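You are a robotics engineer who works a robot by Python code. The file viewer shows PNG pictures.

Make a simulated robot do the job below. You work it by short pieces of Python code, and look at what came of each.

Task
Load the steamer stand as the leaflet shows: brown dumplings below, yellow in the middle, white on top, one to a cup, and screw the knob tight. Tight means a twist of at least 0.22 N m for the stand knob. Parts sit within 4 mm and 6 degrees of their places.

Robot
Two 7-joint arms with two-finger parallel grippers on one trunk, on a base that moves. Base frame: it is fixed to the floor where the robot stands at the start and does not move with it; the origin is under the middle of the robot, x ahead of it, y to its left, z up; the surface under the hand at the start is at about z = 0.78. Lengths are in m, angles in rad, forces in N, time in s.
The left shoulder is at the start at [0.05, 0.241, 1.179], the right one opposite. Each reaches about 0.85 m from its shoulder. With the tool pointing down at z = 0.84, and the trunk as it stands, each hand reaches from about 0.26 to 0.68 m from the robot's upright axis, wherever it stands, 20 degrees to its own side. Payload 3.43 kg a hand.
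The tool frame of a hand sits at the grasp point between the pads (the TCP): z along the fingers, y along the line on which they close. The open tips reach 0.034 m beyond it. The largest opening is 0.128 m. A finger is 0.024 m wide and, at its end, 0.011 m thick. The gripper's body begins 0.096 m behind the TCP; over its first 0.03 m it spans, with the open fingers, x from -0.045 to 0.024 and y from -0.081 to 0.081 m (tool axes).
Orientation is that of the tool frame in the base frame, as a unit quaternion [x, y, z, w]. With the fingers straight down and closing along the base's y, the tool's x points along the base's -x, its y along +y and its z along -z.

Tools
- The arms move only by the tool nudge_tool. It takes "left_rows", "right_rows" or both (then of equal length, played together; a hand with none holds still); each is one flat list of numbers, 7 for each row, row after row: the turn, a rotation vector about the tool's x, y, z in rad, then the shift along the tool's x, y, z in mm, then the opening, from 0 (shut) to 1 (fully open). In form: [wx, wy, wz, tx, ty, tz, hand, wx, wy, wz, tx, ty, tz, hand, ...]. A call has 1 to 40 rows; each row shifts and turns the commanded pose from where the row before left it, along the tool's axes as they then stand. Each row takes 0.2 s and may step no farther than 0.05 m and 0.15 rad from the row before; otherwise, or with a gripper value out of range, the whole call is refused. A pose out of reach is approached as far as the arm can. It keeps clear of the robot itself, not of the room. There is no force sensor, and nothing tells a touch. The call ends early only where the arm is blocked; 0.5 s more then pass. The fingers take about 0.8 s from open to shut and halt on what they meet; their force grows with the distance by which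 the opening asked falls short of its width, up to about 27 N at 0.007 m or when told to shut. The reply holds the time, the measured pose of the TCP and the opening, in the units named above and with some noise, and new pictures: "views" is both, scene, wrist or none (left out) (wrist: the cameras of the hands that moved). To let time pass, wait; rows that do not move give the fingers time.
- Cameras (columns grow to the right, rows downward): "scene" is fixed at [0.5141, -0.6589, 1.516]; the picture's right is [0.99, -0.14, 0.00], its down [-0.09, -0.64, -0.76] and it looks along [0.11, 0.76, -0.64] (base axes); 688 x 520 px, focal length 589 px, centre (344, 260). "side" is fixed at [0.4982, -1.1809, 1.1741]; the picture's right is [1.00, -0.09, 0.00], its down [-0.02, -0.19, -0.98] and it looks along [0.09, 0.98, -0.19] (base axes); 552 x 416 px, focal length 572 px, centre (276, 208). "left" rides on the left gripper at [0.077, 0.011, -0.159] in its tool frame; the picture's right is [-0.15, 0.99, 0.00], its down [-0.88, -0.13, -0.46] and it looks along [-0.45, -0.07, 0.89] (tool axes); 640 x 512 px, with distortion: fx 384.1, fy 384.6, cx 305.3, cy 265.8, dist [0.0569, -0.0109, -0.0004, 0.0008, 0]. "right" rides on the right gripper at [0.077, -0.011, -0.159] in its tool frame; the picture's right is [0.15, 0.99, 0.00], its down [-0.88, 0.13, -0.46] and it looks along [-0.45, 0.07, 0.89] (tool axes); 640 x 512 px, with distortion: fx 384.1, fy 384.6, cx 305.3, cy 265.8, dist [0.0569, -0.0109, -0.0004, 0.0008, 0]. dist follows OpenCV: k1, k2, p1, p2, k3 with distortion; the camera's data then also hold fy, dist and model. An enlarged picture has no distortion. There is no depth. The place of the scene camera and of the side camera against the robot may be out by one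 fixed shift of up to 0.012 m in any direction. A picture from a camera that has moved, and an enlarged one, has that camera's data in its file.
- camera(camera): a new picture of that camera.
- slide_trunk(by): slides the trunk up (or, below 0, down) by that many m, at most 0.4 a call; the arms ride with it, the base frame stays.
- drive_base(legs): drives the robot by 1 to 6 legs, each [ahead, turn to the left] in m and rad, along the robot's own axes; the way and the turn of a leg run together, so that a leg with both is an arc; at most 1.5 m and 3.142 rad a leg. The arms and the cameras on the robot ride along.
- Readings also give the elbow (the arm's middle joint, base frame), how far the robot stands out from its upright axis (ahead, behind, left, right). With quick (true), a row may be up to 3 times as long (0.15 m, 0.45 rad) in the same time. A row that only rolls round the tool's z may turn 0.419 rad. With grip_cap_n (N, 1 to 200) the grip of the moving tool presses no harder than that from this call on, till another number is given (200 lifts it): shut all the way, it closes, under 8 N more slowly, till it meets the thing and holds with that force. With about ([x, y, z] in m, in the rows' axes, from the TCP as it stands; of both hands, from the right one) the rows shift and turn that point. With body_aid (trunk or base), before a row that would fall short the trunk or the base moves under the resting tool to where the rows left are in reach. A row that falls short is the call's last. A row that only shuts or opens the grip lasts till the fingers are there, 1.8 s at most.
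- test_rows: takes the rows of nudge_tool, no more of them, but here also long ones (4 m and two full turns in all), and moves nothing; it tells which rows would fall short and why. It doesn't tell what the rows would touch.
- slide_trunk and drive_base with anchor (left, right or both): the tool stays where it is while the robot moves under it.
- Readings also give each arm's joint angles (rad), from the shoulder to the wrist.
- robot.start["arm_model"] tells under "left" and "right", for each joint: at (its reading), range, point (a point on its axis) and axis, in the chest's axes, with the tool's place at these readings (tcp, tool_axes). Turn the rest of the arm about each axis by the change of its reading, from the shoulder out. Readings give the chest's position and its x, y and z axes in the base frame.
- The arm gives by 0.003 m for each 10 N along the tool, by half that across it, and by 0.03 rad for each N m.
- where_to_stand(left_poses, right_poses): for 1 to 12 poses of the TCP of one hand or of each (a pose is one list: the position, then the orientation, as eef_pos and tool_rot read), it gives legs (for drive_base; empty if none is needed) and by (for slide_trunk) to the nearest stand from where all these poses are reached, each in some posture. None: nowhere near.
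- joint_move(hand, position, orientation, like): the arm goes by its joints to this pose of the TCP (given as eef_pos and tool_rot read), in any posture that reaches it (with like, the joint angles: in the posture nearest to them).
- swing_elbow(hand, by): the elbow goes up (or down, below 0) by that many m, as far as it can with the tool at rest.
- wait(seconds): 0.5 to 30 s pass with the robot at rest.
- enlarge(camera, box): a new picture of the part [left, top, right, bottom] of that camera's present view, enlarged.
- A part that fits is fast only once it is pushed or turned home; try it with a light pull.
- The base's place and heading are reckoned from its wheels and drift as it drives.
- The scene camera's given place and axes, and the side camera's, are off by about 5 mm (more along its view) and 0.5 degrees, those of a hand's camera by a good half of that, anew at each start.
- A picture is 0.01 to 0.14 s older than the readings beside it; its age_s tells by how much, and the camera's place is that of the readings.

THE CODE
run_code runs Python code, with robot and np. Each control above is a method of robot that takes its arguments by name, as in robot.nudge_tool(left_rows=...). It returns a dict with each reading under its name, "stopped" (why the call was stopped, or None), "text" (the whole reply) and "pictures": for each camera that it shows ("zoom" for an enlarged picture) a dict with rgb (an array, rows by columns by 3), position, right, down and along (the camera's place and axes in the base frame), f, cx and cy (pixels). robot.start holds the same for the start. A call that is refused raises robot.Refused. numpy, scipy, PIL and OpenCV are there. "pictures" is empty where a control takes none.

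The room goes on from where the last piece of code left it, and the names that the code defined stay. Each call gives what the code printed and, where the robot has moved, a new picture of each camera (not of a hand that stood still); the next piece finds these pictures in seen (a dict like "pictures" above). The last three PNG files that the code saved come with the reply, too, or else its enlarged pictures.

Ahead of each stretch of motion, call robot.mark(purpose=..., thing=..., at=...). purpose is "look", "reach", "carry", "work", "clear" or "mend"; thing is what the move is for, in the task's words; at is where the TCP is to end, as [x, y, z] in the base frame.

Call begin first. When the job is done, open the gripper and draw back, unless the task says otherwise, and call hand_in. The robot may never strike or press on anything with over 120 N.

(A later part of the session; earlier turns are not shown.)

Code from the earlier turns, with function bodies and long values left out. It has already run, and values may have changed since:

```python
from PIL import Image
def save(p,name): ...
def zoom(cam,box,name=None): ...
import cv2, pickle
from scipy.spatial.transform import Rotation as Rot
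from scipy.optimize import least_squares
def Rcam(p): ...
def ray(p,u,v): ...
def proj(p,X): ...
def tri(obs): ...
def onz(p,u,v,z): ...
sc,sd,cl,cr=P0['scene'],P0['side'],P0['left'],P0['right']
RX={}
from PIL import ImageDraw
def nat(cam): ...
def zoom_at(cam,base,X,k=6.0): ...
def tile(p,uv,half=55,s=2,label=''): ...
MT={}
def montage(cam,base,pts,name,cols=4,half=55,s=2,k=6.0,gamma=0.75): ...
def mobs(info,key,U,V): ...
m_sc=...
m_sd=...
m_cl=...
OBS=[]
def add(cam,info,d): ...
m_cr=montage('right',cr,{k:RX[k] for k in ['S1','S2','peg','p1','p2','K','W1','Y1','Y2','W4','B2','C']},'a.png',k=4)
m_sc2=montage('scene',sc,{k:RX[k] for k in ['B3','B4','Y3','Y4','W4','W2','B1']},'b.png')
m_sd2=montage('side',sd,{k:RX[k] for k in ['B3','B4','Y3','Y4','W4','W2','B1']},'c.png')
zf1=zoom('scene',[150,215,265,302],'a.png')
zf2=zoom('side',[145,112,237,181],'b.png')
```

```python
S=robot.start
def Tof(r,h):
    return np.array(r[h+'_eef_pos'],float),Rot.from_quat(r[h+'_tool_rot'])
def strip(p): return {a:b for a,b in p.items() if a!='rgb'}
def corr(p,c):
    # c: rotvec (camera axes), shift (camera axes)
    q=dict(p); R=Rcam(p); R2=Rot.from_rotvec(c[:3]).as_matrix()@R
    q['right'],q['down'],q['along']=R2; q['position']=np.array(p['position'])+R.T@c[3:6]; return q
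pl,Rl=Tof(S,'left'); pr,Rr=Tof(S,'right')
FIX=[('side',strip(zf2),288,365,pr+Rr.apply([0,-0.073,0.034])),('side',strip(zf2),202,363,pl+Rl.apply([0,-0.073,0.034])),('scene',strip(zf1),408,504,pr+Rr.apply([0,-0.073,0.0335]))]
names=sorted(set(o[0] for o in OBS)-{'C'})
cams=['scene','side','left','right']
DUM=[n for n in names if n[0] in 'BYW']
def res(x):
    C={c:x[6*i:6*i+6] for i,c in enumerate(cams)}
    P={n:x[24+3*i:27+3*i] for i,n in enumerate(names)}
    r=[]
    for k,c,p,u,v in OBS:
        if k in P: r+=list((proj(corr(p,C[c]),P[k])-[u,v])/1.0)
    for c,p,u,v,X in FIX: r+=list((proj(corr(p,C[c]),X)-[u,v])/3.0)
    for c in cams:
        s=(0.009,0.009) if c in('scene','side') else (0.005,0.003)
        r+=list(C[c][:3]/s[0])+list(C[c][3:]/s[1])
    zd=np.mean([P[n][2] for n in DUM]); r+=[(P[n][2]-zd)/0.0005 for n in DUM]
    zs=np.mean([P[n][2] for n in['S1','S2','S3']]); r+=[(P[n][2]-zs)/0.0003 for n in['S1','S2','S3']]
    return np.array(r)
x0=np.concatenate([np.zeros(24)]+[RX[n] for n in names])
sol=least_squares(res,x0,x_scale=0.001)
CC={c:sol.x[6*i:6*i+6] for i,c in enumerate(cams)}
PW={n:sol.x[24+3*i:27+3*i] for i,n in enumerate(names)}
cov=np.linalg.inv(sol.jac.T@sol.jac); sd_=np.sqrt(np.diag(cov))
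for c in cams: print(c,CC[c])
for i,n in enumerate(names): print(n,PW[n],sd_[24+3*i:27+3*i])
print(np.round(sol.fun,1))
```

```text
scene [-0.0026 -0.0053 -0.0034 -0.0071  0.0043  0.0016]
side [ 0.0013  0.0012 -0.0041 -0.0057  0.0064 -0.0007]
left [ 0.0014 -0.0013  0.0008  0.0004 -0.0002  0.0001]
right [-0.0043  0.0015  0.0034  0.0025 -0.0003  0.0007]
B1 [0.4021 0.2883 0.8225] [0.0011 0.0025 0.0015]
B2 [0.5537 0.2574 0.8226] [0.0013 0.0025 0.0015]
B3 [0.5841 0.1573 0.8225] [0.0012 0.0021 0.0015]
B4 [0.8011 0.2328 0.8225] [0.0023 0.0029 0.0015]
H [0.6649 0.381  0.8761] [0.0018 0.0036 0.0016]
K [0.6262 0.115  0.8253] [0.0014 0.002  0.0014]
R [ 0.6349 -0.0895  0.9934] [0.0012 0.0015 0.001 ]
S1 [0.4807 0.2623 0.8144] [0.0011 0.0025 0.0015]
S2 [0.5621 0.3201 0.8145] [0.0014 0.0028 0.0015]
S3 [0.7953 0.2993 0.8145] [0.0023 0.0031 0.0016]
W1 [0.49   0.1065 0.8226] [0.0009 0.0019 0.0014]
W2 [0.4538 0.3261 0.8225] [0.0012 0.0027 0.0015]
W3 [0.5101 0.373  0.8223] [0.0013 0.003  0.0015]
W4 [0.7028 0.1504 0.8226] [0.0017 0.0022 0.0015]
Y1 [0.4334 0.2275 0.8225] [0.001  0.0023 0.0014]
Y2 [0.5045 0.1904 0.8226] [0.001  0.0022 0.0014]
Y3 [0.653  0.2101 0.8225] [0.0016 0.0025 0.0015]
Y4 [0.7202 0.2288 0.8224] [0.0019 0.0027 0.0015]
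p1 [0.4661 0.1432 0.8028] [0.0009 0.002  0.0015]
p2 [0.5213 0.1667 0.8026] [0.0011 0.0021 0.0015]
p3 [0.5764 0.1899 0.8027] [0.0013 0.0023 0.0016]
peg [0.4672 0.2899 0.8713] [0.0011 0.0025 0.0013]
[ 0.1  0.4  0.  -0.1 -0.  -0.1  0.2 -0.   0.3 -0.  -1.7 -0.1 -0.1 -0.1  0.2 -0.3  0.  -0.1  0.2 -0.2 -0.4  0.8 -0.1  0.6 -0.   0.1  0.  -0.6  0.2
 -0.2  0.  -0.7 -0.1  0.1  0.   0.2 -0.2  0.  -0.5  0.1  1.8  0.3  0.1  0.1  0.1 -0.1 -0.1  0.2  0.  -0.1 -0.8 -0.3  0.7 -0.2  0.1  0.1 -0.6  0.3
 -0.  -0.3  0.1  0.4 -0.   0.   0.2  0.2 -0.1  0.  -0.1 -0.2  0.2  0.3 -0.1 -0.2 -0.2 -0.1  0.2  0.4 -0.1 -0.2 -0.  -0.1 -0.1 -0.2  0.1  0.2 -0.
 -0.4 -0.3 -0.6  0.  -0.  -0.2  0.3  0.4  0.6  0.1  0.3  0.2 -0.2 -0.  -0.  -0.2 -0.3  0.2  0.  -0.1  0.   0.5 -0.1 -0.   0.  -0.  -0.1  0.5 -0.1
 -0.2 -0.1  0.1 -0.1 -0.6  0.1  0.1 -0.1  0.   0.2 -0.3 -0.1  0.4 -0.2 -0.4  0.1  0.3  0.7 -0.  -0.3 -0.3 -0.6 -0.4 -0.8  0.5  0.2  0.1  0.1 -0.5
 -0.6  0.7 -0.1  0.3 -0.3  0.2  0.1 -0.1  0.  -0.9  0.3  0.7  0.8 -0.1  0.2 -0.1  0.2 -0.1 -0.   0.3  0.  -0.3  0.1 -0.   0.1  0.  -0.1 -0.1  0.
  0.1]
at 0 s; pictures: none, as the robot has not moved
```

```python
def cz(cam,box,name=None):
    p=zoom(cam,box); q=corr(p,CC[cam]); 
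    if name: save(q,name)
    return q
zp_sc=cz('scene',[295,145,405,235]); zp_sd=cz('side',[245,190,335,260]); zs_sd=cz('side',[240,175,355,315]); zb_r=cz('right',[195,230,355,370]); zt_sd=cz('side',[160,200,290,285])
def onplane(p,u,v,X):
    # point on the vertical plane through X that faces the camera; returns lateral offset and z
    o,d=ray(p,u,v); n=np.array([X[0]-o[0],X[1]-o[1],0]); n/=np.linalg.norm(n)
    t=((np.array([X[0],X[1],0])-o)@n)/(d@n); Q=o+t*d
    lat=np.cross(n,[0,0,1]); return round(float((Q-[X[0],X[1],0])@lat),4),round(float(Q[2]),4)
H=PW['H']
print('hub',[onplane(zp_sd,*a,H) for a in[(238,79),(290,79),(238,133)]],[onplane(zp_sc,*a,H) for a in[(292,134),(359,134),(293,196),(310,134),(341,134)]])
print('plates',[onplane(zp_sd,*a,H) for a in[(79,134),(450,134),(79,197),(450,197),(80,259),(450,259)]])
print('plates sc',[onplane(zp_sc,*a,H) for a in[(83,200),(568,196)]])
R_=PW['R']
print('rod',[onplane(zp_sd,*a,R_) for a in[(318,33),(342,33),(320,400),(341,400)]])
print('stand',[onplane(zs_sd,*a,R_) for a in[(281,39),(281,60),(257,315),(304,315),(257,329),(162,337),(398,337),(163,348)]])
print('spacer',[onplane(zt_sd,*a,PW['S1']) for a in[(247,183),(283,183),(248,225)]])
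print('dumpling',[onplane(zt_sd,*a,PW['W1']) for a in[(281,234),(245,277),(318,277),(254,296),(309,296)]])
K=PW['K']
print('knob',[onplane(zp_sd,*a,K) for a in[(196,340),(287,340),(196,365),(215,385),(268,385)]])
for z in (0.853,0.856,0.859):
    print(z,[onz(zp_sc,*a,z)-H for a in[(181,159),(367,108),(473,205),(281,261)]])
for z in (0.850,0.853):
    print('floor',z,[onz(zp_sc,*a,z)-H for a in[(181,172),(367,120),(472,218),(281,275)]])
print('cup w',onz(zp_sc,206,262,0.858)-onz(zp_sc,357,262,0.858), onz(zp_sc,232,275,0.852)-onz(zp_sc,332,275,0.852))
for k,c,p,u,v in OBS:
    if k=='C': print('collar',[onz(corr(p,CC[c]),u,v,z) for z in (0.798,0.80,0.802)])
# table edge and leaflet
scC=corr(sc,CC['scene']); sdC=corr(sd,CC['side'])
print('table',onz(scC,150,232,0.78),onz(scC,312,518,0.78),onz(sdC,112,222,0.78),onz(sdC,300,378,0.78))
print('leaflet',tri([(scC,427,294),(sdC,345,263)]),tri([(scC,515,142),(sdC,399,149)]),tri([(scC,617,475),(sdC,486,326)]))
print('tray',[onz(scC,*a,0.795) for a in[(263,332),(455,251)]],onz(corr(cl,CC['left']),385,85,0.795))
```

```text
hub [(-0.0122, 0.8759), (0.0123, 0.8759), (-0.0122, 0.85)] [(-0.0119, 0.8757), (0.012, 0.8759), (-0.0116, 0.8498), (-0.0055, 0.8758), (0.0056, 0.8758)]
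plates [(-0.0874, 0.8495), (0.0878, 0.8495), (-0.0878, 0.819), (0.0881, 0.8191), (-0.0876, 0.7888), (0.0884, 0.7889)]
plates sc [(-0.0877, 0.8478), (0.0879, 0.8503)]
rod [(-0.004, 0.9787), (0.0039, 0.9787), (-0.003, 0.8537), (0.004, 0.8537)]
stand [(0.0001, 0.9934), (0.0001, 0.9795), (-0.0155, 0.8041), (0.0163, 0.8044), (-0.0155, 0.7942), (-0.0802, 0.7879), (0.0799, 0.7894), (-0.0796, 0.78)]
spacer [(-0.0105, 0.8142), (0.0113, 0.8136), (-0.0105, 0.7878)]
dumpling [(0.0004, 0.8232), (-0.0197, 0.7995), (0.0201, 0.7983), (-0.0151, 0.7885), (0.015, 0.7876)]
knob [(-0.0177, 0.8206), (0.0184, 0.8206), (-0.0177, 0.8103), (-0.0102, 0.8021), (0.0109, 0.8021)]
0.853 [array([-0.0492,  0.0276, -0.0231]), array([ 0.0239,  0.0535, -0.0231]), array([ 0.051 , -0.0184, -0.0231]), array([-0.0223, -0.0447, -0.0231])]
0.856 [array([-0.0497,  0.0227, -0.0201]), array([ 0.023 ,  0.0485, -0.0201]), array([ 0.05  , -0.0231, -0.0201]), array([-0.0229, -0.0492, -0.0201])]
0.859 [array([-0.0502,  0.0178, -0.0171]), array([ 0.0222,  0.0435, -0.0171]), array([ 0.0491, -0.0278, -0.0171]), array([-0.0235, -0.0537, -0.0171])]
floor 0.85 [array([-0.0497,  0.0235, -0.0261]), array([ 0.0233,  0.0499, -0.0261]), array([ 0.05  , -0.0222, -0.0261]), array([-0.0229, -0.0489, -0.0261])]
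floor 0.853 [array([-0.0502,  0.0187, -0.0231]), array([ 0.0225,  0.0449, -0.0231]), array([ 0.049 , -0.0269, -0.0231]), array([-0.0235, -0.0534, -0.0231])]
cup w [-0.052   0.0075  0.    ] [-0.0346  0.005   0.    ]
collar [array([ 0.6389, -0.0901,  0.798 ]), array([ 0.6376, -0.0901,  0.8   ]), array([ 0.6362, -0.0901,  0.802 ])]
table [0.2529 0.3483 0.78  ] [ 0.5195 -0.2954  0.78  ] [0.1298 0.6331 0.78  ] [ 0.5907 -0.4449  0.78  ]
leaflet (array([0.7649, 0.0782, 0.7885]), [array([-0.,  0.]), array([ 0.1, -0.1])]) (array([0.9039, 0.1441, 1.0457]), [array([-0.1,  0. ]), array([ 0.1, -0.1])]) (array([ 0.931 , -0.2965,  0.7819]), [array([-0.1,  0. ]), array([ 0.1, -0.1])])
tray [array([0.4715, 0.0215, 0.795 ]), array([0.8465, 0.1815, 0.795 ])] [0.3307 0.35   0.795 ]
at 0 s; pictures: 098_zoom.png, 099_zoom.png, 100_zoom.png
```

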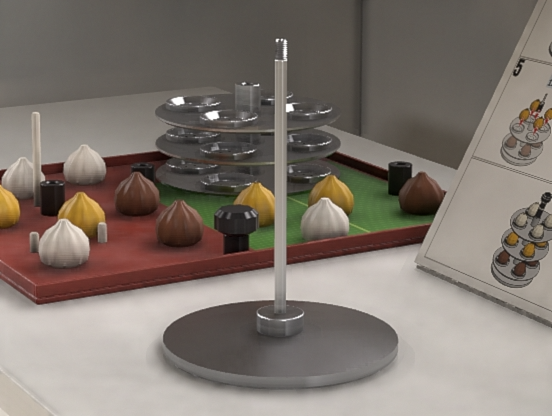

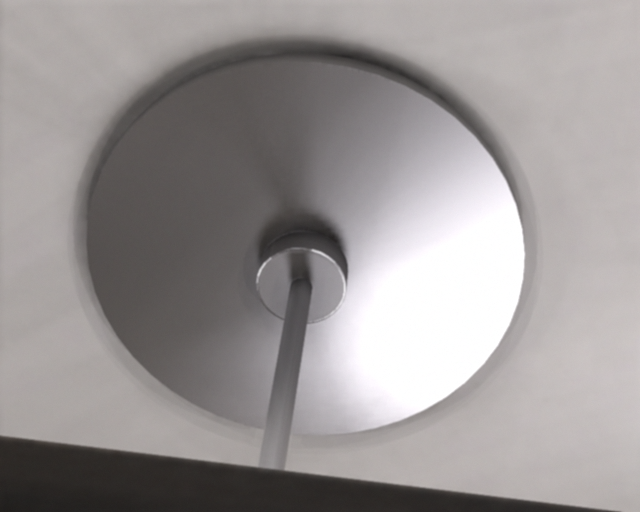

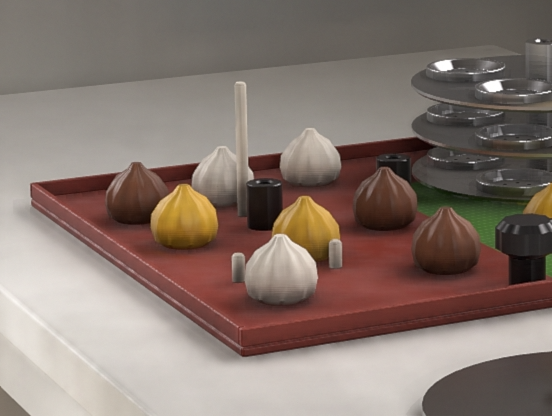

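```python
AM=S['arm_model']
def skew(a): return np.array([[0,-a[2],a[1]],[a[2],0,-a[0]],[-a[1],a[0],0]])
class Arm:
    def __init__(s,h):
        m=AM[h]; s.q0=np.array(m['at']); s.rng=np.array(m['range']); s.pt=np.array(m['point']); a=np.array(m['axis']); s.ax=a/np.linalg.norm(a,axis=1)[:,None]
        s.tcp=np.array(m['tcp']); s.R0=Rot.from_matrix(np.array(m['tool_axes']).T).as_matrix(); s.K=[skew(a) for a in s.ax]; s.K2=[k@k for k in s.K]
    def fk(s,q):
        R=np.eye(3);t=np.zeros(3);P=np.zeros((7,3));A=np.zeros((7,3))
        for i in range(7):
            P[i]=R@s.pt[i]+t; A[i]=R@s.ax[i]; d=q[i]-s.q0[i]
            Ri=np.eye(3)+np.sin(d)*s.K[i]+(1-np.cos(d))*s.K2[i]
            t=t+R@(s.pt[i]-Ri@s.pt[i]); R=R@Ri
        p=R@s.tcp+t
        J=np.vstack([np.cross(A,p-P).T,A.T])
        return p,R@s.R0,J,P
    def ik(s,p,R,q,it=60,center=0.0):
        q=np.array(q,float); mid=s.rng.mean(1); half=(s.rng[:,1]-s.rng[:,0])/2
        for n in range(it):
            pp,RR,J,P=s.fk(q)
            e=np.concatenate([p-pp,cv2.Rodrigues(R@RR.T)[0].ravel()*0.3]); Jw=J.copy(); Jw[3:]*=0.3
            Jp=Jw.T@np.linalg.inv(Jw@Jw.T+1e-4*np.eye(6)); dq=Jp@e
            if center and n<it-6:
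                u=(q-mid)/half; dq+=(np.eye(7)-Jp@Jw)@(-center*u**5)
            m=np.abs(dq).max()
            if m>0.3: dq*=0.3/m
            q=np.clip(q+dq,s.rng[:,0],s.rng[:,1])
            if not center and np.linalg.norm(e)<1e-4: break
        return q,np.linalg.norm(e)
    def margin(s,q): return np.minimum(q-s.rng[:,0],s.rng[:,1]-q)
AL,AR=Arm('left'),Arm('right')
def ori(az,tilt):
    # fingers down, leaning 'tilt' deg toward azimuth 'az' deg; camera on the near side
    return Rot.from_euler('z',az,degrees=True)*Rot.from_euler('y',-tilt,degrees=True)*Rot.from_quat([0,1,0,0])
print(ori(0,30).as_matrix())
p,R,J,P=AL.fk(AL.q0); print(p,R,P)
for q4 in (0.035,0.3,0.6,1.0,1.5,2.0,2.3,2.513):
    q=AL.q0.copy(); q[3]=q4; P=AL.fk(q)[3]; print(q4,np.linalg.norm(P[5]-P[1]))
print(AL.fk(np.zeros(7))[0],AL.fk(np.zeros(7))[3], AL.fk(np.zeros(7))[1])
zoom('side',[0,0,300,416],'a.png'); zoom('scene',[0,200,300,520],'b.png')
```

```text
[[-0.866  0.     0.5  ]
 [ 0.     1.     0.   ]
 [-0.5    0.    -0.866]]
[ 0.3808  0.2686 -0.1537] [[-1.      0.      0.0003]
 [-0.      1.     -0.0002]
 [-0.0003 -0.0002 -1.    ]] [[0.05   0.1768 0.    ]
 [0.05   0.2412 0.    ]
 [0.0815 0.3107 0.0532]
 [0.1735 0.4655 0.1758]
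 [0.2501 0.4089 0.1522]
 [0.3807 0.2686 0.0823]
 [0.3807 0.2686 0.0273]]
0.035 0.6106282395961699
0.3 0.6091515306580675
0.6 0.594604859524396
1.0 0.5545431689234762
1.5 0.47366170315296846
2.0 0.3633528027799003
2.3 0.28584197971654784
2.513 0.22682487502368795
[ 0.05    0.2412 -0.846 ] [[ 0.05    0.1768  0.    ]
 [ 0.05    0.2412  0.    ]
 [ 0.05    0.2412 -0.093 ]
 [ 0.07    0.2412 -0.3099]
 [ 0.0499  0.2412 -0.406 ]
 [ 0.0499  0.2412 -0.61  ]
 [ 0.0499  0.2412 -0.665 ]] [[-1.     -0.      0.0001]
 [-0.      1.      0.0001]
 [-0.0001  0.0001 -1.    ]]
at 0 s; pictures: a.png, b.png
```

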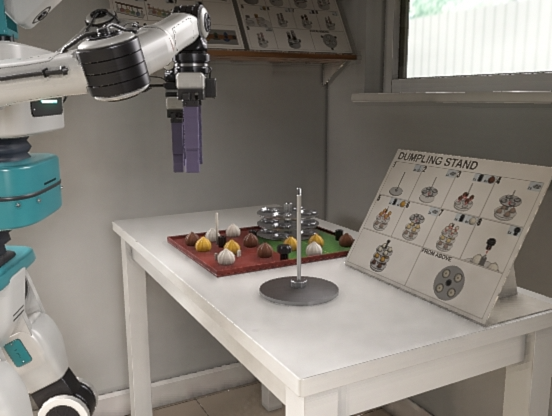

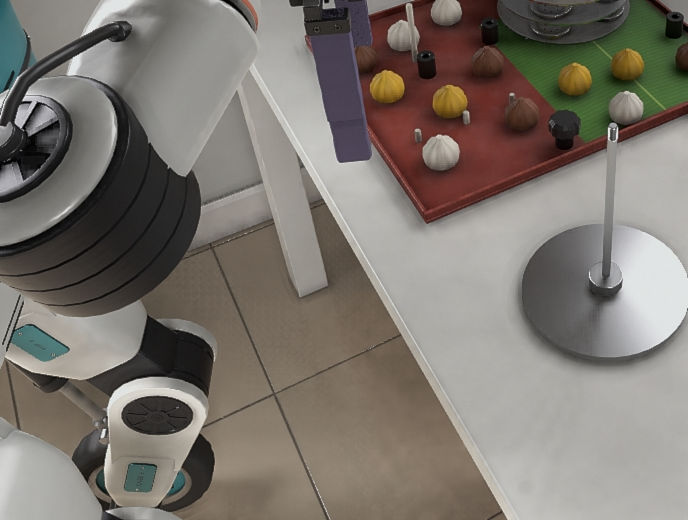

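```python
ROD=np.array([0.6352,-0.0897])
def tcp_of(tip,az,tilt): return np.array(tip,float)-0.034*ori(az,tilt).as_matrix()[:,2]
def task_list(azS):
    L=[]
    def pp(name,src,az1,dst,az2,tilt,hi):
        L.append((name+'^',[src[0],src[1],0.92],az1,tilt)); L.append((name,src,az1,tilt)); L.append((name+'^',[src[0],src[1],0.92],az1,tilt))
        L.append((name+'>^',[dst[0],dst[1],hi],az2,tilt)); L.append((name+'>',dst,az2,tilt)); L.append((name+'>^',[dst[0],dst[1],hi],az2,tilt))
    def cup(a,z): return [ROD[0]+0.055*np.cos(np.radians(azS+a)),ROD[1]+0.055*np.sin(np.radians(azS+a)),z]
    def at(k,z): return [PW[k][0],PW[k][1],z]
    pp('P1',at('H',0.86),20,[*ROD,0.818],azS,30,1.03)
    pp('S3',at('S3',0.797),15,[*ROD,0.845],azS,30,1.03)
    pp('B4',at('B4',0.797),0,cup(45,0.818),azS-70,20,0.9)
    pp('B2',at('B2',0.797),30,cup(-45,0.818),azS+70,15,0.9)
    pp('B3',at('B3',0.797),10,cup(-135,0.818),azS,15,0.9)
    pp('B1',at('B1',0.797),30,cup(135,0.818),azS,10,0.9)
    pp('P2',at('H',0.83),20,[*ROD,0.876],azS,30,1.03)
    pp('S2',at('S2',0.797),15,[*ROD,0.90],azS,0,1.03)
    pp('Y4',at('Y4',0.797),0,cup(-45,0.873),azS,5,0.93)
    pp('Y1',at('Y1',0.797),0,cup(135,0.873),azS,0,0.93)
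    pp('P3',at('H',0.80),20,[*ROD,0.934],azS,30,1.03)
    pp('W1',at('W1',0.797),0,cup(-45,0.93),azS,0,0.99)
    pp('W3',at('W3',0.797),0,cup(45,0.93),azS,0,0.99)
    pp('K',at('K',0.805),0,[*ROD,1.0],azS,0,1.03)
    return L
def evalbase(bx,by,psi,dz=0,q=None,verbose=False):
    Rb=Rot.from_euler('z',psi,degrees=True).as_matrix(); c=np.array([bx,by,1.178+dz])
    sh=c+Rb@[0.05,0.241,0]; azS=np.degrees(np.arctan2(*(ROD-sh[:2])[::-1]))
    q=AL.q0.copy() if q is None else np.array(q); worst=(9,);we=0;ds=[]
    for n,tip,az,tilt in task_list(azS):
        p=Rb.T@(tcp_of(tip,az,tilt)-c); R=Rb.T@ori(az,tilt).as_matrix()
        q,e=AL.ik(p,R,q,it=30,center=0.15); m=AL.margin(q); P=AL.fk(q)[3]; ds.append(np.linalg.norm(P[5]-P[1]))
        if m.min()<worst[0]: worst=(round(m.min(),2),n,int(m.argmin())+1)
        we=max(we,e)
        if verbose: print(n,np.round(q,2),round(e,4),np.round(Rb@P[3]+c,2),round(ds[-1],3))
    return np.round(sh,3),round(azS),worst,round(we,4),round(min(ds),3),round(max(ds),3)
for b in [(0,0,-45),(0,0,-55),(0.03,-0.06,-35),(0.06,-0.10,-20),(0.14,-0.14,0),(0.17,-0.16,10),(0.15,0,0),(0.13,-0.03,-10),(0.1,-0.06,-15)]:
    print(b,evalbase(*b))
print(evalbase(0.14,-0.14,0,verbose=True))
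```

```text
(0, 0, -45) (array([0.206, 0.135, 1.178]), -28, (np.float64(0.0), 'B1^', 2), np.float64(0.0518), np.float64(0.227), np.float64(0.531))
(0, 0, -55) (array([0.226, 0.097, 1.178]), -25, (np.float64(0.0), 'B1^', 2), np.float64(0.1886), np.float64(0.227), np.float64(0.517))
(0.03, -0.06, -35) (array([0.209, 0.109, 1.178]), -25, (np.float64(0.0), 'B1^', 2), np.float64(0.0311), np.float64(0.227), np.float64(0.53))
(0.06, -0.1, -20) (array([0.189, 0.109, 1.178]), -24, (np.float64(0.02), 'B1^', 4), np.float64(0.0), np.float64(0.232), np.float64(0.549))
(0.14, -0.14, 0) (array([0.19 , 0.101, 1.178]), -23, (np.float64(0.0), 'P1>^', 2), np.float64(0.3097), np.float64(0.237), np.float64(0.541))
(0.17, -0.16, 10) (array([0.177, 0.086, 1.178]), -21, (np.float64(0.0), 'P1>^', 2), np.float64(0.3603), np.float64(0.257), np.float64(0.548))
(0.15, 0, 0) (array([0.2  , 0.241, 1.178]), -37, (np.float64(0.0), 'P1>^', 2), np.float64(0.4475), np.float64(0.227), np.float64(0.515))
(0.13, -0.03, -10) (array([0.221, 0.199, 1.178]), -35, (np.float64(0.0), 'P1>^', 2), np.float64(0.3377), np.float64(0.227), np.float64(0.521))
(0.1, -0.06, -15) (array([0.211, 0.16 , 1.178]), -30, (np.float64(0.0), 'B1^', 4), np.float64(0.0747), np.float64(0.227), np.float64(0.539))
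P1^ [-0.53  1.93  0.2   1.76  1.4  -0.78  0.86] 0.0 [0.26 0.39 1.26] 0.42
P1 [-0.73  2.01  0.17  1.72  1.3  -0.57  1.03] 0.0 [0.3  0.38 1.27] 0.427
P1^ [-0.52  1.97  0.16  1.76  1.43 -0.74  0.87] 0.0 [0.27 0.39 1.27] 0.42
P1>^ [-0.94  2.57  1.16  2.02  1.56 -1.02  1.11] 0.0226 [0.41 0.25 1.33] 0.359
P1> [-1.15  2.57  0.83  2.02  0.84 -0.78  1.63] 0.1401 [0.44 0.26 1.27] 0.358
P1>^ [-0.95  2.57  1.16  2.02  1.56 -1.02  1.11] 0.0224 [0.41 0.25 1.33] 0.359
S3^ [-1.05  2.36  0.57  1.34  1.73 -0.68  0.75] 0.0 [0.39 0.31 1.28] 0.503
S3 [-1.15  2.53  0.34  1.24  1.79 -0.33  0.89] 0.0843 [0.43 0.27 1.27] 0.519
S3^ [-1.03  2.37  0.54  1.34  1.76 -0.66  0.75] 0.0 [0.4  0.31 1.28] 0.503
S3>^ [-0.94  2.57  1.16  2.02  1.56 -1.02  1.11] 0.0226 [0.41 0.25 1.33] 0.359
S3> [-1.15  2.57  0.89  2.04  0.93 -0.81  1.54] 0.1112 [0.44 0.26 1.28] 0.354
S3>^ [-0.95  2.57  1.17  2.02  1.56 -1.02  1.11] 0.0223 [0.41 0.25 1.33] 0.359
B4^ [-1.15  2.48  0.73  1.14  2.03 -0.89  0.28] 0.0038 [0.43 0.28 1.27] 0.535
B4 [-1.15  2.57  0.48  1.1   2.26 -0.56  0.21] 0.1245 [0.44 0.26 1.27] 0.541
B4^ [-1.15  2.48  0.72  1.14  2.04 -0.88  0.28] 0.0016 [0.43 0.28 1.27] 0.535
B4>^ [-1.15  2.57  0.96  1.36  2.31 -0.97 -1.01] 0.1114 [0.44 0.26 1.28] 0.5
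B4> [-1.15  2.57  0.82  1.36  2.37 -0.78 -1.09] 0.1728 [0.44 0.26 1.27] 0.499
B4>^ [-1.15  2.57  0.96  1.36  2.31 -0.97 -1.01] 0.1114 [0.44 0.26 1.28] 0.5
B2^ [-0.37  2.15  0.1   2.15  1.6  -0.95  1.31] 0.0 [0.27 0.36 1.33] 0.327
B2 [-0.87  2.14  0.22  2.06  1.2  -0.74  1.61] 0.0 [0.33 0.36 1.27] 0.348
B2^ [-0.41  2.03  0.2   2.15  1.54 -1.06  1.31] 0.0 [0.26 0.38 1.3 ] 0.327
B2>^ [-1.15  2.57  1.18  1.59  1.65 -1.34  2.27] 0.2692 [0.44 0.25 1.28] 0.456
B2> [-1.15  2.57  1.05  1.62  1.56 -1.18  2.37] 0.3097 [0.44 0.26 1.28] 0.45
B2>^ [-1.15  2.57  1.18  1.59  1.65 -1.34  2.27] 0.2692 [0.44 0.25 1.28] 0.456
B3^ [-0.74  2.2   0.57  2.14  1.56 -1.01  1.21] 0.0 [0.33 0.35 1.31] 0.328
B3 [-1.04  2.36  0.43  2.06  1.21 -0.7   1.51] 0.0 [0.39 0.31 1.28] 0.35
B3^ [-0.7   2.24  0.51  2.14  1.59 -0.96  1.21] 0.0 [0.33 0.34 1.32] 0.328
B3>^ [-1.15  2.57  1.14  1.98  1.51 -1.06  1.19] 0.1047 [0.44 0.25 1.28] 0.369
B3> [-1.15  2.57  0.96  1.97  1.31 -0.89  1.34] 0.1642 [0.44 0.26 1.28] 0.37
B3>^ [-1.15  2.57  1.14  1.98  1.51 -1.06  1.19] 0.1047 [0.44 0.25 1.28] 0.369
B1^ [-0.77  1.08  1.01  2.48  1.33 -1.85  0.98] 0.0 [0.11 0.38 1.08] 0.237
B1 [-0.75  0.89  0.56  2.38  0.89 -1.6   0.85] 0.0 [0.07 0.35 1.03] 0.264
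B1^ [-0.77  1.08  1.01  2.48  1.33 -1.85  0.98] 0.0 [0.11 0.38 1.08] 0.237
B1>^ [-1.15  2.57  1.05  1.85  1.69 -1.06  0.86] 0.0393 [0.44 0.26 1.28] 0.399
B1> [-1.15  2.57  0.87  1.83  1.57 -0.85  0.96] 0.1025 [0.44 0.26 1.28] 0.404
B1>^ [-1.15  2.57  1.05  1.85  1.69 -1.06  0.86] 0.0393 [0.44 0.26 1.28] 0.399
P2^ [-0.6   1.86  0.33  1.76  1.35 -0.86  0.84] 0.0 [0.26 0.4  1.24] 0.42
P2 [-0.85  2.06  0.18  1.69  1.22 -0.48  1.14] 0.0 [0.31 0.37 1.26] 0.434
P2^ [-0.51  1.98  0.14  1.76  1.44 -0.73  0.87] 0.0 [0.27 0.38 1.28] 0.42
P2>^ [-0.94  2.57  1.16  2.02  1.56 -1.02  1.11] 0.0226 [0.41 0.25 1.33] 0.359
P2> [-1.15  2.57  0.95  2.05  1.04 -0.86  1.45] 0.0808 [0.44 0.26 1.28] 0.351
P2>^ [-0.95  2.57  1.17  2.02  1.56 -1.02  1.11] 0.0222 [0.41 0.25 1.33] 0.359
S2^ [-0.63  1.96  0.41  1.7   1.86 -1.29  0.55] 0.0 [0.28 0.38 1.27] 0.432
S2 [-0.95  2.11  0.29  1.64  1.91 -0.86  0.54] 0.0 [0.33 0.36 1.26] 0.446
S2^ [-0.57  2.03  0.3   1.7   1.93 -1.22  0.53] 0.0 [0.28 0.38 1.29] 0.432
S2>^ [-1.15  2.57  1.35  1.44  1.98 -1.54  0.69] 0.1377 [0.44 0.25 1.28] 0.484
S2> [-1.15  2.57  1.12  1.55  1.9  -1.22  0.73] 0.1621 [0.44 0.25 1.28] 0.464
S2>^ [-1.15  2.57  1.35  1.44  1.98 -1.54  0.69] 0.1377 [0.44 0.25 1.28] 0.484
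Y4^ [-1.11  2.44  0.74  1.22  2.08 -1.16  0.29] 0.0 [0.42 0.29 1.27] 0.523
Y4 [-1.15  2.57  0.49  1.17  2.28 -0.83  0.21] 0.0817 [0.44 0.26 1.27] 0.53
Y4^ [-1.1   2.45  0.72  1.22  2.09 -1.15  0.28] 0.0 [0.42 0.29 1.28] 0.523
Y4>^ [-1.15  2.57  1.2   1.52  1.85 -1.23  0.81] 0.2032 [0.44 0.25 1.28] 0.47
Y4> [-1.15  2.57  1.1   1.55  1.81 -1.09  0.84] 0.2259 [0.44 0.26 1.28] 0.465
Y4>^ [-1.15  2.57  1.2   1.52  1.85 -1.23  0.81] 0.2032 [0.44 0.25 1.28] 0.47
Y1^ [-0.5   1.49  0.58  2.34  1.58 -1.68  0.73] 0.0 [0.2  0.41 1.16] 0.274
Y1 [-0.6   1.82  0.06  2.26  1.36 -1.01  0.84] 0.0 [0.25 0.4  1.23] 0.296
Y1^ [ 0.09  1.92 -0.21  2.34  1.75 -1.25  0.69] 0.0 [0.2  0.39 1.28] 0.274
Y1>^ [-1.15  2.57  1.14  1.65  1.9  -1.29  0.69] 0.0745 [0.44 0.25 1.28] 0.443
Y1> [-1.15  2.57  1.02  1.66  1.87 -1.13  0.71] 0.1024 [0.44 0.26 1.28] 0.441
Y1>^ [-1.15  2.57  1.14  1.65  1.9  -1.29  0.69] 0.0746 [0.44 0.25 1.28] 0.443
P3^ [-0.61  1.85  0.35  1.76  1.35 -0.87  0.84] 0.0 [0.26 0.4  1.24] 0.42
P3 [-0.97  2.11  0.18  1.65  1.12 -0.4   1.3 ] 0.0 [0.33 0.37 1.25] 0.443
P3^ [-0.5   2.02  0.1   1.76  1.46 -0.69  0.88] 0.0 [0.27 0.38 1.29] 0.42
P3>^ [-0.94  2.57  1.16  2.02  1.56 -1.02  1.11] 0.0226 [0.41 0.25 1.33] 0.359
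P3> [-1.15  2.57  1.09  2.06  1.23 -0.95  1.29] 0.0344 [0.44 0.26 1.28] 0.349
P3>^ [-0.95  2.57  1.17  2.02  1.56 -1.02  1.11] 0.0221 [0.41 0.25 1.33] 0.359
W1^ [-0.74  2.26  0.65  2.25  1.84 -1.11  1.06] 0.0 [0.34 0.33 1.32] 0.3
W1 [-1.06  2.41  0.5   2.17  1.51 -0.79  1.25] 0.0 [0.4  0.3  1.28] 0.32
W1^ [-0.72  2.27  0.62  2.25  1.86 -1.09  1.05] 0.0 [0.34 0.33 1.32] 0.3
W1>^ [-1.15  2.57  1.3   1.38  1.96 -1.44  0.73] 0.2138 [0.44 0.25 1.28] 0.496
W1> [-1.15  2.57  1.2   1.43  1.94 -1.29  0.74] 0.2245 [0.44 0.25 1.28] 0.487
W1>^ [-1.15  2.57  1.3   1.38  1.96 -1.44  0.73] 0.2138 [0.44 0.25 1.28] 0.496
W3^ [-0.5   1.58  0.53  1.76  1.59 -1.6   0.19] 0.0 [0.21 0.41 1.18] 0.42
W3 [-0.69  1.84  0.13  1.69  1.74 -0.98  0.18] 0.0 [0.26 0.4  1.23] 0.434
W3^ [-0.1   1.82 -0.08  1.76  1.79 -1.35  0.16] 0.0 [0.22 0.4  1.25] 0.42
W3>^ [-1.15  2.57  1.25  1.29  1.97 -1.46  0.53] 0.1619 [0.44 0.25 1.28] 0.511
W3> [-1.15  2.57  1.14  1.34  1.97 -1.31  0.54] 0.1731 [0.44 0.25 1.28] 0.503
W3>^ [-1.15  2.57  1.25  1.29  1.97 -1.46  0.53] 0.1619 [0.44 0.25 1.28] 0.511
K^ [-1.    2.45  0.78  1.68  2.   -1.16  0.73] 0.0 [0.41 0.29 1.3 ] 0.437
K [-1.15  2.57  0.61  1.63  1.96 -0.86  0.75] 0.0168 [0.44 0.26 1.27] 0.448
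K^ [-0.99  2.46  0.77  1.68  2.   -1.16  0.73] 0.0 [0.41 0.29 1.3 ] 0.437
K>^ [-1.15  2.57  1.35  1.44  1.98 -1.54  0.69] 0.1377 [0.44 0.25 1.28] 0.484
K> [-1.15  2.57  1.32  1.48  1.95 -1.47  0.7 ] 0.1375 [0.44 0.25 1.28] 0.478
K>^ [-1.15  2.57  1.35  1.44  1.98 -1.54  0.69] 0.1377 [0.44 0.25 1.28] 0.484
(array([0.19 , 0.101, 1.178]), -23, (np.float64(0.0), 'P1>^', 2), np.float64(0.3097), np.float64(0.237), np.float64(0.541))
at 0 s; pictures: none, as the robot has not moved
```

```python
rng=np.random.default_rng(0)
def sols(arm,p,R,n=40):
    out=[]
    for i in range(n):
        q=rng.uniform(arm.rng[:,0],arm.rng[:,1]); q,e=arm.ik(p,R,q,it=120,center=0.15)
        if e<1e-3 and not any(np.abs(q-o).max()<0.25 for o in out): out.append(q)
    return sorted(out,key=lambda q:-arm.margin(q).min())
for tip,az,tilt in [([0.52,0.52,0.90],20,30),([0.495,0.05,0.90],-23,30),([0.52,0.0,0.90],-23,0)]:
    print(tip,az,tilt)
    for q in sols(AL,tcp_of(tip,az,tilt)-[0,0,1.178],ori(az,tilt).as_matrix()): print('  ',np.round(q,2),round(AL.margin(q).min(),2),np.round(AL.fk(q)[3][3]+[0,0,1.178],2))
```

```text
[0.52, 0.52, 0.9] 20 30
   [ 0.77  1.42 -0.83  1.77  1.12 -1.14  0.74] 0.74 [0.1  0.55 1.14]
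   [ 1.11  1.45 -1.21  1.77  1.15 -1.09  0.76] 0.74 [0.1  0.55 1.16]
   [ 0.44  1.33 -0.41  1.77  1.05 -1.24  0.68] 0.74 [0.1  0.54 1.11]
   [ 0.84  1.43 -0.91  1.77 -2.02  1.12 -2.4 ] 0.61 [0.1  0.55 1.15]
   [-0.56  1.95  0.16  1.77  1.36 -0.71  0.92] 0.59 [0.13 0.53 1.27]
   [-0.54  2.05  0.04  1.77 -1.72  0.6  -2.19] 0.51 [0.14 0.52 1.29]
   [ 1.01 -0.17  1.09  1.77 -0.61 -1.68 -0.89] 0.23 [0.32 0.21 1.02]
   [ 1.86 -0.18  2.03  1.77  1.93  0.97  1.72] 0.22 [0.35 0.2  1.26]
   [ 1.69 -0.24  1.84  1.77 -1.11 -1.14 -1.34] 0.16 [0.35 0.19 1.21]
   [ 1.61 -0.26  1.75  1.77  2.08  1.21  1.84] 0.14 [0.35 0.18 1.19]
[0.495, 0.05, 0.9] -23 30
   [ 1.2   0.57 -1.32  2.05  0.88 -1.46  1.  ] 0.47 [0.31 0.39 1.09]
   [ 1.48  0.59 -1.62  2.05  0.98 -1.28  1.14] 0.47 [0.32 0.4  1.15]
   [ 1.6   0.58 -1.75  2.05 -2.12  1.19 -1.94] 0.47 [0.32 0.4  1.18]
[0.52, 0.0, 0.9] -23 0
   [ 1.63  0.1  -1.7   1.19 -1.47  1.48 -2.47] 0.5 [0.36 0.25 1.19]
   [ 1.57  0.11 -1.59  1.19  1.57 -1.55  0.68] 0.46 [0.36 0.25 1.18]
at 0 s; pictures: none, as the robot has not moved
```

```python
qn=[1.5,0.9,-1.5,1.77,1.3,-1.1,0.76]
for b in [(0,0,-45),(0.03,-0.06,-35),(0.06,-0.10,-20),(0.14,-0.14,0),(0.11,-0.14,0),(0.17,-0.16,10),(0.13,0,0),(0.13,-0.03,-10),(0.1,-0.06,-15),(0.1,-0.05,-8)]:
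    for dz in (0,0.05): print(b,dz,evalbase(*b,dz=dz,q=qn))
print(evalbase(0.13,-0.14,0,q=qn,verbose=True))
```

```text
at64(0.578))
(0.11, -0.14, 0) 0.05 (array([0.16 , 0.101, 1.228]), -22, (np.float64(0.13), 'B1^', 4), np.float64(0.0), np.float64(0.263), np.float64(0.591))
(0.17, -0.16, 10) 0 (array([0.177, 0.086, 1.178]), -21, (np.float64(0.11), 'B1^', 4), np.float64(0.0), np.float64(0.257), np.float64(0.566))
(0.17, -0.16, 10) 0.05 (array([0.177, 0.086, 1.228]), -21, (np.float64(0.12), 'B1^', 4), np.float64(0.0), np.float64(0.26), np.float64(0.579))
(0.13, 0, 0) 0 (array([0.18 , 0.241, 1.178]), -36, (np.float64(0.0), 'B2>^', 2), np.float64(0.0656), np.float64(0.227), np.float64(0.608))
(0.13, 0, 0) 0.05 (array([0.18 , 0.241, 1.228]), -36, (np.float64(0.0), 'B2>^', 2), np.float64(0.0939), np.float64(0.227), np.float64(0.604))
(0.13, -0.03, -10) 0 (array([0.221, 0.199, 1.178]), -35, (np.float64(0.0), 'B1^', 4), np.float64(0.1228), np.float64(0.227), np.float64(0.551))
(0.13, -0.03, -10) 0.05 (array([0.221, 0.199, 1.228]), -35, (np.float64(0.0), 'B1^', 4), np.float64(0.1258), np.float64(0.227), np.float64(0.551))
(0.1, -0.06, -15) 0 (array([0.211, 0.16 , 1.178]), -30, (np.float64(0.0), 'B1^', 4), np.float64(0.0747), np.float64(0.227), np.float64(0.539))
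(0.1, -0.06, -15) 0.05 (array([0.211, 0.16 , 1.228]), -30, (np.float64(0.0), 'B1^', 4), np.float64(0.0733), np.float64(0.227), np.float64(0.539))
(0.1, -0.05, -8) 0 (array([0.183, 0.182, 1.178]), -31, (np.float64(0.0), 'B1^', 4), np.float64(0.0482), np.float64(0.227), np.float64(0.574))
(0.1, -0.05, -8) 0.05 (array([0.183, 0.182, 1.228]), -31, (np.float64(0.0), 'B1^', 4), np.float64(0.0446), np.float64(0.227), np.float64(0.572))
P1^ [ 1.38  1.42 -1.43  1.72  1.19 -1.12  0.74] 0.0 [0.25 0.4  1.17] 0.428
P1 [ 1.18  1.39 -1.39  1.69  1.11 -0.98  0.79] 0.0 [0.25 0.4  1.15] 0.436
P1^ [ 1.24  1.41 -1.27  1.72  1.18 -1.14  0.73] 0.0 [0.25 0.4  1.16] 0.428
P1>^ [ 1.67  0.57 -1.39  1.98  1.29 -1.47  1.02] 0.0 [0.45 0.25 1.21] 0.369
P1> [ 1.22  0.57 -1.58  1.93  0.76 -1.21  1.08] 0.0 [0.43 0.25 1.08] 0.38
P1>^ [ 1.71  0.57 -1.44  1.98  1.32 -1.43  1.03] 0.0 [0.45 0.25 1.22] 0.369
S3^ [ 1.44  0.95 -1.44  1.29  1.18 -1.14  0.66] 0.0 [0.37 0.34 1.15] 0.512
S3 [ 1.17  0.87 -1.39  1.16  1.06 -0.92  0.68] 0.0 [0.38 0.33 1.1 ] 0.532
S3^ [ 1.35  0.94 -1.3   1.29  1.12 -1.19  0.63] 0.0 [0.37 0.34 1.14] 0.512
S3>^ [ 1.68  0.57 -1.41  1.98  1.3  -1.46  1.02] 0.0 [0.45 0.25 1.21] 0.369
S3> [ 1.29  0.58 -1.59  1.96  0.83 -1.24  1.09] 0.0 [0.44 0.25 1.1 ] 0.372
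S3>^ [ 1.73  0.58 -1.46  1.98  1.32 -1.42  1.03] 0.0 [0.45 0.25 1.22] 0.369
B4^ [ 1.5   0.77 -1.45  1.07  1.38 -1.28  0.31] 0.0 [0.42 0.3  1.16] 0.545
B4 [ 1.25  0.7  -1.38  0.96  1.28 -1.07  0.28] 0.0 [0.42 0.29 1.1 ] 0.56
B4^ [ 1.44  0.76 -1.33  1.07  1.31 -1.32  0.3 ] 0.0 [0.42 0.3  1.15] 0.545
B4>^ [ 1.4   0.45 -1.36  1.26  1.64 -1.42 -0.85] 0.0 [0.46 0.22 1.13] 0.517
B4> [ 1.25  0.43 -1.37  1.19  1.55 -1.31 -0.92] 0.0 [0.46 0.21 1.09] 0.527
B4>^ [ 1.4   0.45 -1.35  1.26  1.64 -1.42 -0.85] 0.0 [0.46 0.22 1.13] 0.517
B2^ [ 1.37  1.39 -1.34  2.11  1.31 -1.53  1.23] 0.0 [0.25 0.4  1.17] 0.336
B2 [ 1.07  1.33 -1.42  2.03  1.05 -1.25  1.31] 0.0 [0.26 0.4  1.14] 0.357
B2^ [ 1.32  1.39 -1.28  2.11  1.3  -1.54  1.23] 0.0 [0.25 0.4  1.16] 0.336
B2>^ [ 1.56  0.01 -1.61  1.24  1.34 -1.65  2.05] 0.0 [0.49 0.08 1.17] 0.52
B2> [ 1.41 -0.01 -1.67  1.18  1.23 -1.54  2.06] 0.0 [0.49 0.08 1.13] 0.529
B2>^ [ 1.61  0.01 -1.68  1.24  1.41 -1.6   2.06] 0.0 [0.49 0.08 1.19] 0.52
B3^ [ 1.63  1.15 -1.63  2.1   1.35 -1.44  1.14] 0.0 [0.32 0.38 1.19] 0.338
B3 [ 1.25  1.11 -1.6   2.02  1.05 -1.25  1.18] 0.0 [0.33 0.37 1.13] 0.359
B3^ [ 1.5   1.15 -1.48  2.1   1.32 -1.5   1.12] 0.0 [0.32 0.38 1.17] 0.338
B3>^ [ 1.55  0.43 -1.6   1.9   1.31 -1.42  1.09] 0.0 [0.47 0.21 1.17] 0.387
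B3> [ 1.37  0.42 -1.66  1.85  1.11 -1.33  1.1 ] 0.0 [0.46 0.21 1.12] 0.399
B3>^ [ 1.55  0.43 -1.61  1.9   1.31 -1.41  1.1 ] 0.0 [0.47 0.21 1.17] 0.387
B1^ [ 1.41  1.93 -1.4   2.45  1.46 -1.45  1.06] 0.0 [0.09 0.4  1.2 ] 0.245
B1 [ 1.02  1.8  -1.58  2.36  1.06 -1.04  1.25] 0.0 [0.14 0.41 1.2 ] 0.27
B1^ [ 1.08  1.96 -1.15  2.45  1.5  -1.32  1.07] 0.0 [0.09 0.39 1.23] 0.245
B1>^ [ 1.42  0.57 -1.42  1.8   1.33 -1.55  0.81] 0.0 [0.45 0.25 1.14] 0.41
B1> [ 1.31  0.57 -1.54  1.76  1.21 -1.38  0.82] 0.0 [0.44 0.25 1.11] 0.42
B1>^ [ 1.52  0.58 -1.55  1.8   1.4  -1.46  0.83] 0.0 [0.45 0.25 1.17] 0.41
P2^ [ 1.39  1.42 -1.44  1.72  1.19 -1.12  0.74] 0.0 [0.25 0.4  1.17] 0.428
P2 [ 1.13  1.36 -1.42  1.65  1.07 -0.91  0.83] 0.0 [0.26 0.4  1.15] 0.442
P2^ [ 1.24  1.41 -1.27  1.72  1.18 -1.14  0.73] 0.0 [0.25 0.4  1.16] 0.428
P2>^ [ 1.67  0.57 -1.39  1.98  1.29 -1.47  1.02] 0.0 [0.45 0.25 1.21] 0.369
P2> [ 1.36  0.58 -1.56  1.99  0.91 -1.28  1.09] 0.0 [0.44 0.26 1.12] 0.365
P2>^ [ 1.73  0.58 -1.47  1.98  1.33 -1.42  1.03] 0.0 [0.45 0.25 1.22] 0.369
S2^ [ 1.55  1.33 -1.51  1.66  1.57 -1.61  0.59] 0.0 [0.27 0.4  1.18] 0.44
S2 [ 1.23  1.29 -1.5   1.6   1.47 -1.32  0.58] 0.0 [0.28 0.39 1.14] 0.454
S2^ [ 1.47  1.33 -1.41  1.66  1.55 -1.63  0.59] 0.0 [0.27 0.4  1.17] 0.44
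S2>^ [ 1.85  0.26 -1.59  1.31  1.82 -1.69  0.67] 0.0 [0.47 0.16 1.26] 0.508
S2> [ 1.62  0.28 -1.67  1.39  1.63 -1.49  0.71] 0.0 [0.48 0.17 1.19] 0.494
S2>^ [ 1.88  0.26 -1.64  1.31  1.85 -1.66  0.66] 0.0 [0.47 0.16 1.27] 0.508
Y4^ [ 1.62  0.81 -1.62  1.16  1.58 -1.49  0.35] 0.0 [0.41 0.31 1.19] 0.532
Y4 [ 1.33  0.77 -1.52  1.08  1.45 -1.3   0.32] 0.0 [0.41 0.3  1.12] 0.544
Y4^ [ 1.55  0.81 -1.5   1.16  1.51 -1.54  0.35] 0.0 [0.41 0.31 1.18] 0.532
Y4>^ [ 1.63  0.16 -1.58  1.29  1.57 -1.52  0.74] 0.0 [0.49 0.13 1.19] 0.511
Y4> [ 1.52  0.16 -1.62  1.29  1.48 -1.44  0.74] 0.0 [0.49 0.13 1.16] 0.512
Y4>^ [ 1.64  0.16 -1.6   1.29  1.58 -1.5   0.74] 0.0 [0.49 0.13 1.2 ] 0.511
Y1^ [ 1.55  1.58 -1.5   2.31  1.6  -1.61  0.73] 0.0 [0.2  0.41 1.18] 0.283
Y1 [ 1.14  1.51 -1.55  2.23  1.29 -1.26  0.76] 0.0 [0.21 0.41 1.16] 0.304
Y1^ [ 1.3   1.59 -1.26  2.31  1.6  -1.6   0.72] 0.0 [0.2  0.41 1.18] 0.283
Y1>^ [ 1.61  0.47 -1.56  1.58  1.61 -1.6   0.72] 0.0 [0.47 0.22 1.19] 0.457
Y1> [ 1.55  0.46 -1.65  1.58  1.55 -1.48  0.72] 0.0 [0.47 0.22 1.17] 0.458
Y1>^ [ 1.68  0.46 -1.65  1.58  1.67 -1.54  0.72] 0.0 [0.46 0.22 1.21] 0.457
P3^ [ 1.49  1.42 -1.56  1.72  1.2  -1.1   0.74] 0.0 [0.25 0.4  1.17] 0.428
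P3 [ 1.14  1.33 -1.51  1.61  1.03 -0.83  0.87] 0.0 [0.26 0.4  1.14] 0.451
P3^ [ 1.28  1.42 -1.32  1.72  1.18 -1.13  0.73] 0.0 [0.25 0.4  1.16] 0.428
P3>^ [ 1.68  0.57 -1.41  1.98  1.3  -1.46  1.02] 0.0 [0.45 0.25 1.21] 0.369
P3> [ 1.52  0.59 -1.55  2.02  1.07 -1.33  1.09] 0.0 [0.45 0.26 1.16] 0.359
P3>^ [ 1.75  0.58 -1.49  1.98  1.34 -1.4   1.04] 0.0 [0.45 0.25 1.23] 0.369
W1^ [ 1.64  1.09 -1.61  2.21  1.61 -1.57  1.12] 0.0 [0.34 0.37 1.19] 0.31
W1 [ 1.29  1.06 -1.64  2.14  1.28 -1.38  1.11] 0.0 [0.34 0.36 1.13] 0.329
W1^ [ 1.6   1.09 -1.56  2.21  1.6  -1.59  1.12] 0.0 [0.34 0.37 1.18] 0.31
W1>^ [ 1.76  0.08 -1.6   1.11  1.75 -1.64  0.63] 0.0 [0.49 0.11 1.24] 0.54
W1> [ 1.66  0.09 -1.64  1.15  1.67 -1.55  0.65] 0.0 [0.49 0.11 1.2 ] 0.534
W1>^ [ 1.77  0.08 -1.62  1.11  1.76 -1.63  0.63] 0.0 [0.48 0.11 1.24] 0.54
W3^ [ 1.61  1.53 -1.57  1.72  1.58 -1.61  0.19] 0.0 [0.21 0.41 1.18] 0.428
W3 [ 1.23  1.47 -1.55  1.66  1.51 -1.25  0.19] 0.0 [0.23 0.41 1.16] 0.442
W3^ [ 1.37  1.53 -1.33  1.72  1.57 -1.62  0.19] 0.0 [0.21 0.41 1.18] 0.428
W3>^ [ 1.72  0.22 -1.55  1.11  1.68 -1.68  0.49] 0.0 [0.48 0.15 1.22] 0.54
W3> [ 1.64  0.24 -1.62  1.15  1.65 -1.57  0.51] 0.0 [0.49 0.15 1.2 ] 0.534
W3>^ [ 1.76  0.22 -1.63  1.11  1.74 -1.64  0.49] 0.0 [0.48 0.15 1.24] 0.54
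K^ [ 1.67  0.83 -1.67  1.63  1.63 -1.54  0.8 ] 0.0 [0.4  0.32 1.2 ] 0.447
K [ 1.39  0.8  -1.63  1.58  1.44 -1.38  0.79] 0.0 [0.41 0.31 1.13] 0.458
K^ [ 1.62  0.83 -1.61  1.63  1.61 -1.57  0.8 ] 0.0 [0.4  0.32 1.19] 0.447
K>^ [ 1.87  0.26 -1.63  1.31  1.84 -1.66  0.66] 0.0 [0.47 0.16 1.27] 0.508
K> [ 1.83  0.27 -1.66  1.35  1.82 -1.61  0.67] 0.0 [0.47 0.16 1.25] 0.502
K>^ [ 1.89  0.26 -1.65  1.31  1.87 -1.65  0.66] 0.0 [0.47 0.16 1.27] 0.508
(array([0.18 , 0.101, 1.178]), -23, (np.float64(0.06), 'B1^', 4), np.float64(0.0), np.float64(0.245), np.float64(0.56))
at 0 s; pictures: none, as the robot has not moved
```

```python
# obstacle model: vertical solids of revolution (x,y,[(z,r),...])
ZT=0.786
def dump_prof(z0): return [(z0,0.015),(z0+0.006,0.019),(z0+0.012,0.0202),(z0+0.02,0.018),(z0+0.028,0.011),(z0+0.0365,0.003)]
def cloud(x,y,prof,step=0.003):
    pts=[]
    for (z0,r0),(z1,r1) in zip(prof[:-1],prof[1:]):
        n=max(1,int(np.hypot(z1-z0,r1-r0)/step))
        for t in np.linspace(0,1,n+1):
            r=r0+(r1-r0)*t; z=z0+(z1-z0)*t; m=max(6,int(2*np.pi*r/step)); a=np.arange(m)*2*np.pi/m
            pts.append(np.c_[x+r*np.cos(a),y+r*np.sin(a),np.full(m,z)])
    return np.vstack(pts)
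def plate_cloud(x,y,z0,a0):
    c=[cloud(x,y,[(z0,0.088),(z0+0.0035,0.088),(z0+0.0035,0.012)],0.006),cloud(x,y,[(z0+0.0035,0.012),(z0+0.03,0.012),(z0+0.03,0.005)])]
    for k in range(4):
        a=np.radians(a0+90*k); c.append(cloud(x+0.055*np.cos(a),y+0.055*np.sin(a),[(z0+0.0035,0.026),(z0+0.01,0.026),(z0+0.01,0.024)]))
    return np.vstack(c)
def seg_cloud(a,b,step=0.004):
    a=np.array(a,float);b=np.array(b,float); return np.linspace(a,b,int(np.linalg.norm(b-a)/step)+2)
def world_model(PW):
    W={}
    for k in DUM: W[k]=cloud(*PW[k][:2],dump_prof(ZT))
    for k in['S1','S2','S3']: W[k]=cloud(*PW[k][:2],[(ZT,0.011),(ZT+0.028,0.011),(ZT+0.028,0.005)])
    for k in['p1','p2','p3','peg']: W[k]=cloud(*PW[k][:2],[(ZT,0.0032),(PW[k][2],0.0032)])
    W['K']=cloud(*PW['K'][:2],[(ZT,0.0105),(0.806,0.0105),(0.808,0.018),(0.822,0.018),(0.8253,0.014),(0.8253,0.002)])
    for i in range(3): W['P%d'%(i+1)]=plate_cloud(*PW['H'][:2],ZT+0.03*(2-i),PW['cupang'])
    W['rod']=np.vstack([cloud(*PW['R'][:2],[(0.804,0.004),(PW['R'][2],0.004)]),cloud(*PW['R'][:2],[(0.78,0.08),(0.789,0.08),(0.789,0.016),(0.804,0.016)],0.006)])
    T=[PW[k] for k in['Ta','Tb','Tc','Td']]; W['tray']=np.vstack([seg_cloud(T[i],T[(i+1)%4]) for i in range(4)])
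    a,b,c=PW['La'],PW['Lb'],PW['Lc']; W['leaf']=np.vstack([seg_cloud(a+(b-a)*t,c+(b-a)*t,0.01) for t in np.linspace(0,1,30)])
    return W
PW['cupang']=65.0
PW['Ta']=np.array([0.4715,0.0215,0.797]);PW['Tb']=np.array([0.8465,0.1815,0.797]);PW['Td']=np.array([0.3307,0.35,0.797]);PW['Tc']=PW['Tb']+PW['Td']-PW['Ta']
PW['La']=np.array([0.7649,0.0782,0.785]);PW['Lb']=np.array([0.9039,0.1441,1.0457]);PW['Lc']=np.array([0.931,-0.2965,0.785])
W=world_model(PW)
def boxes(op):
    h=op/2; B=[]
    for s in(1,-1):
        for (z0,z1,t,w) in[(0.0,0.034,0.012,0.012),(-0.07,0.0,0.018,0.013),(-0.096,-0.07,0.02,0.015)]:
            B.append(([-w,min(s*h,s*(h+t)),z0],[w,max(s*h,s*(h+t)),z1]))
    B+=[([-0.045,-0.081,-0.126],[0.024,0.081,-0.096]),([-0.047,-0.081,-0.16],[0.03,0.081,-0.126]),([0.02,-0.02,-0.2],[0.11,0.042,-0.135]),([-0.045,-0.045,-0.28],[0.045,0.045,-0.16])]
    return np.array(B)
def clear(tcp,R,op,W,skip=(),held=None):
    B=boxes(op); best=(9,None); M=R.as_matrix()
    for k,c in W.items():
        if k in skip: continue
        l=(c-tcp)@M; l=l[(np.abs(l[:,0])<0.16)&(np.abs(l[:,1])<0.13)&(l[:,2]<0.09)]
        if not len(l): continue
        d=np.linalg.norm(np.maximum(np.maximum(B[:,0][None]-l[:,None],l[:,None]-B[:,1][None]),0),axis=2)
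        i=np.unravel_index(d.argmin(),d.shape)
        if d[i]<best[0]: best=(float(d[i]),k,int(i[1]))
    return best
for k in DUM+['S1','S2','S3','K']:
    op=0.054 if k in DUM else 0.036 if k!='K' else 0.05
    print(k,[ (az,int(1000*clear(tcp_of([*PW[k][:2],0.792],az,0),ori(az,0),op,W,skip=(k,))[0])) for az in range(-75,76,15)])
```

```text
B1 [(-75, 1), (-60, 1), (-45, 1), (-30, 3), (-15, 7), (0, 8), (15, 7), (30, 9), (45, 7), (60, 8), (75, 3)]
B2 [(-75, 19), (-60, 22), (-45, 17), (-30, 11), (-15, 12), (0, 12), (15, 11), (30, 17), (45, 27), (60, 21), (75, 19)]
B3 [(-75, 20), (-60, 23), (-45, 15), (-30, 8), (-15, 0), (0, 0), (15, 0), (30, 0), (45, 0), (60, 0), (75, 4)]
B4 [(-75, 3), (-60, 3), (-45, 0), (-30, 0), (-15, 0), (0, 0), (15, 4), (30, 4), (45, 0), (60, 0), (75, 0)]
W1 [(-75, 10), (-60, 10), (-45, 9), (-30, 12), (-15, 16), (0, 8), (15, 0), (30, 1), (45, 0), (60, 4), (75, 12)]
W2 [(-75, 3), (-60, 4), (-45, 4), (-30, 3), (-15, 6), (0, 0), (15, 0), (30, 0), (45, 0), (60, 8), (75, 15)]
W3 [(-75, 13), (-60, 13), (-45, 13), (-30, 12), (-15, 11), (0, 8), (15, 8), (30, 9), (45, 8), (60, 10), (75, 15)]
W4 [(-75, 10), (-60, 11), (-45, 2), (-30, 0), (-15, 0), (0, 0), (15, 0), (30, 0), (45, 0), (60, 0), (75, 0)]
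Y1 [(-75, 5), (-60, 6), (-45, 5), (-30, 7), (-15, 12), (0, 8), (15, 7), (30, 9), (45, 7), (60, 10), (75, 8)]
Y2 [(-75, 19), (-60, 17), (-45, 18), (-30, 17), (-15, 10), (0, 3), (15, 0), (30, 0), (45, 0), (60, 0), (75, 5)]
Y3 [(-75, 10), (-60, 8), (-45, 10), (-30, 18), (-15, 27), (0, 22), (15, 17), (30, 17), (45, 18), (60, 16), (75, 11)]
Y4 [(-75, 10), (-60, 8), (-45, 10), (-30, 18), (-15, 21), (0, 19), (15, 20), (30, 26), (45, 27), (60, 18), (75, 11)]
S1 [(-75, 6), (-60, 8), (-45, 7), (-30, 6), (-15, 4), (0, 0), (15, 0), (30, 0), (45, 0), (60, 0), (75, 7)]
S2 [(-75, 0), (-60, 0), (-45, 0), (-30, 0), (-15, 0), (0, 5), (15, 10), (30, 13), (45, 14), (60, 6), (75, 0)]
S3 [(-75, 15), (-60, 15), (-45, 11), (-30, 6), (-15, 1), (0, 0), (15, 0), (30, 0), (45, 0), (60, 0), (75, 6)]
K [(-75, 8), (-60, 8), (-45, 1), (-30, 0), (-15, 0), (0, 0), (15, 0), (30, 0), (45, 0), (60, 0), (75, 0)]
at 0 s; pictures: none, as the robot has not moved
```

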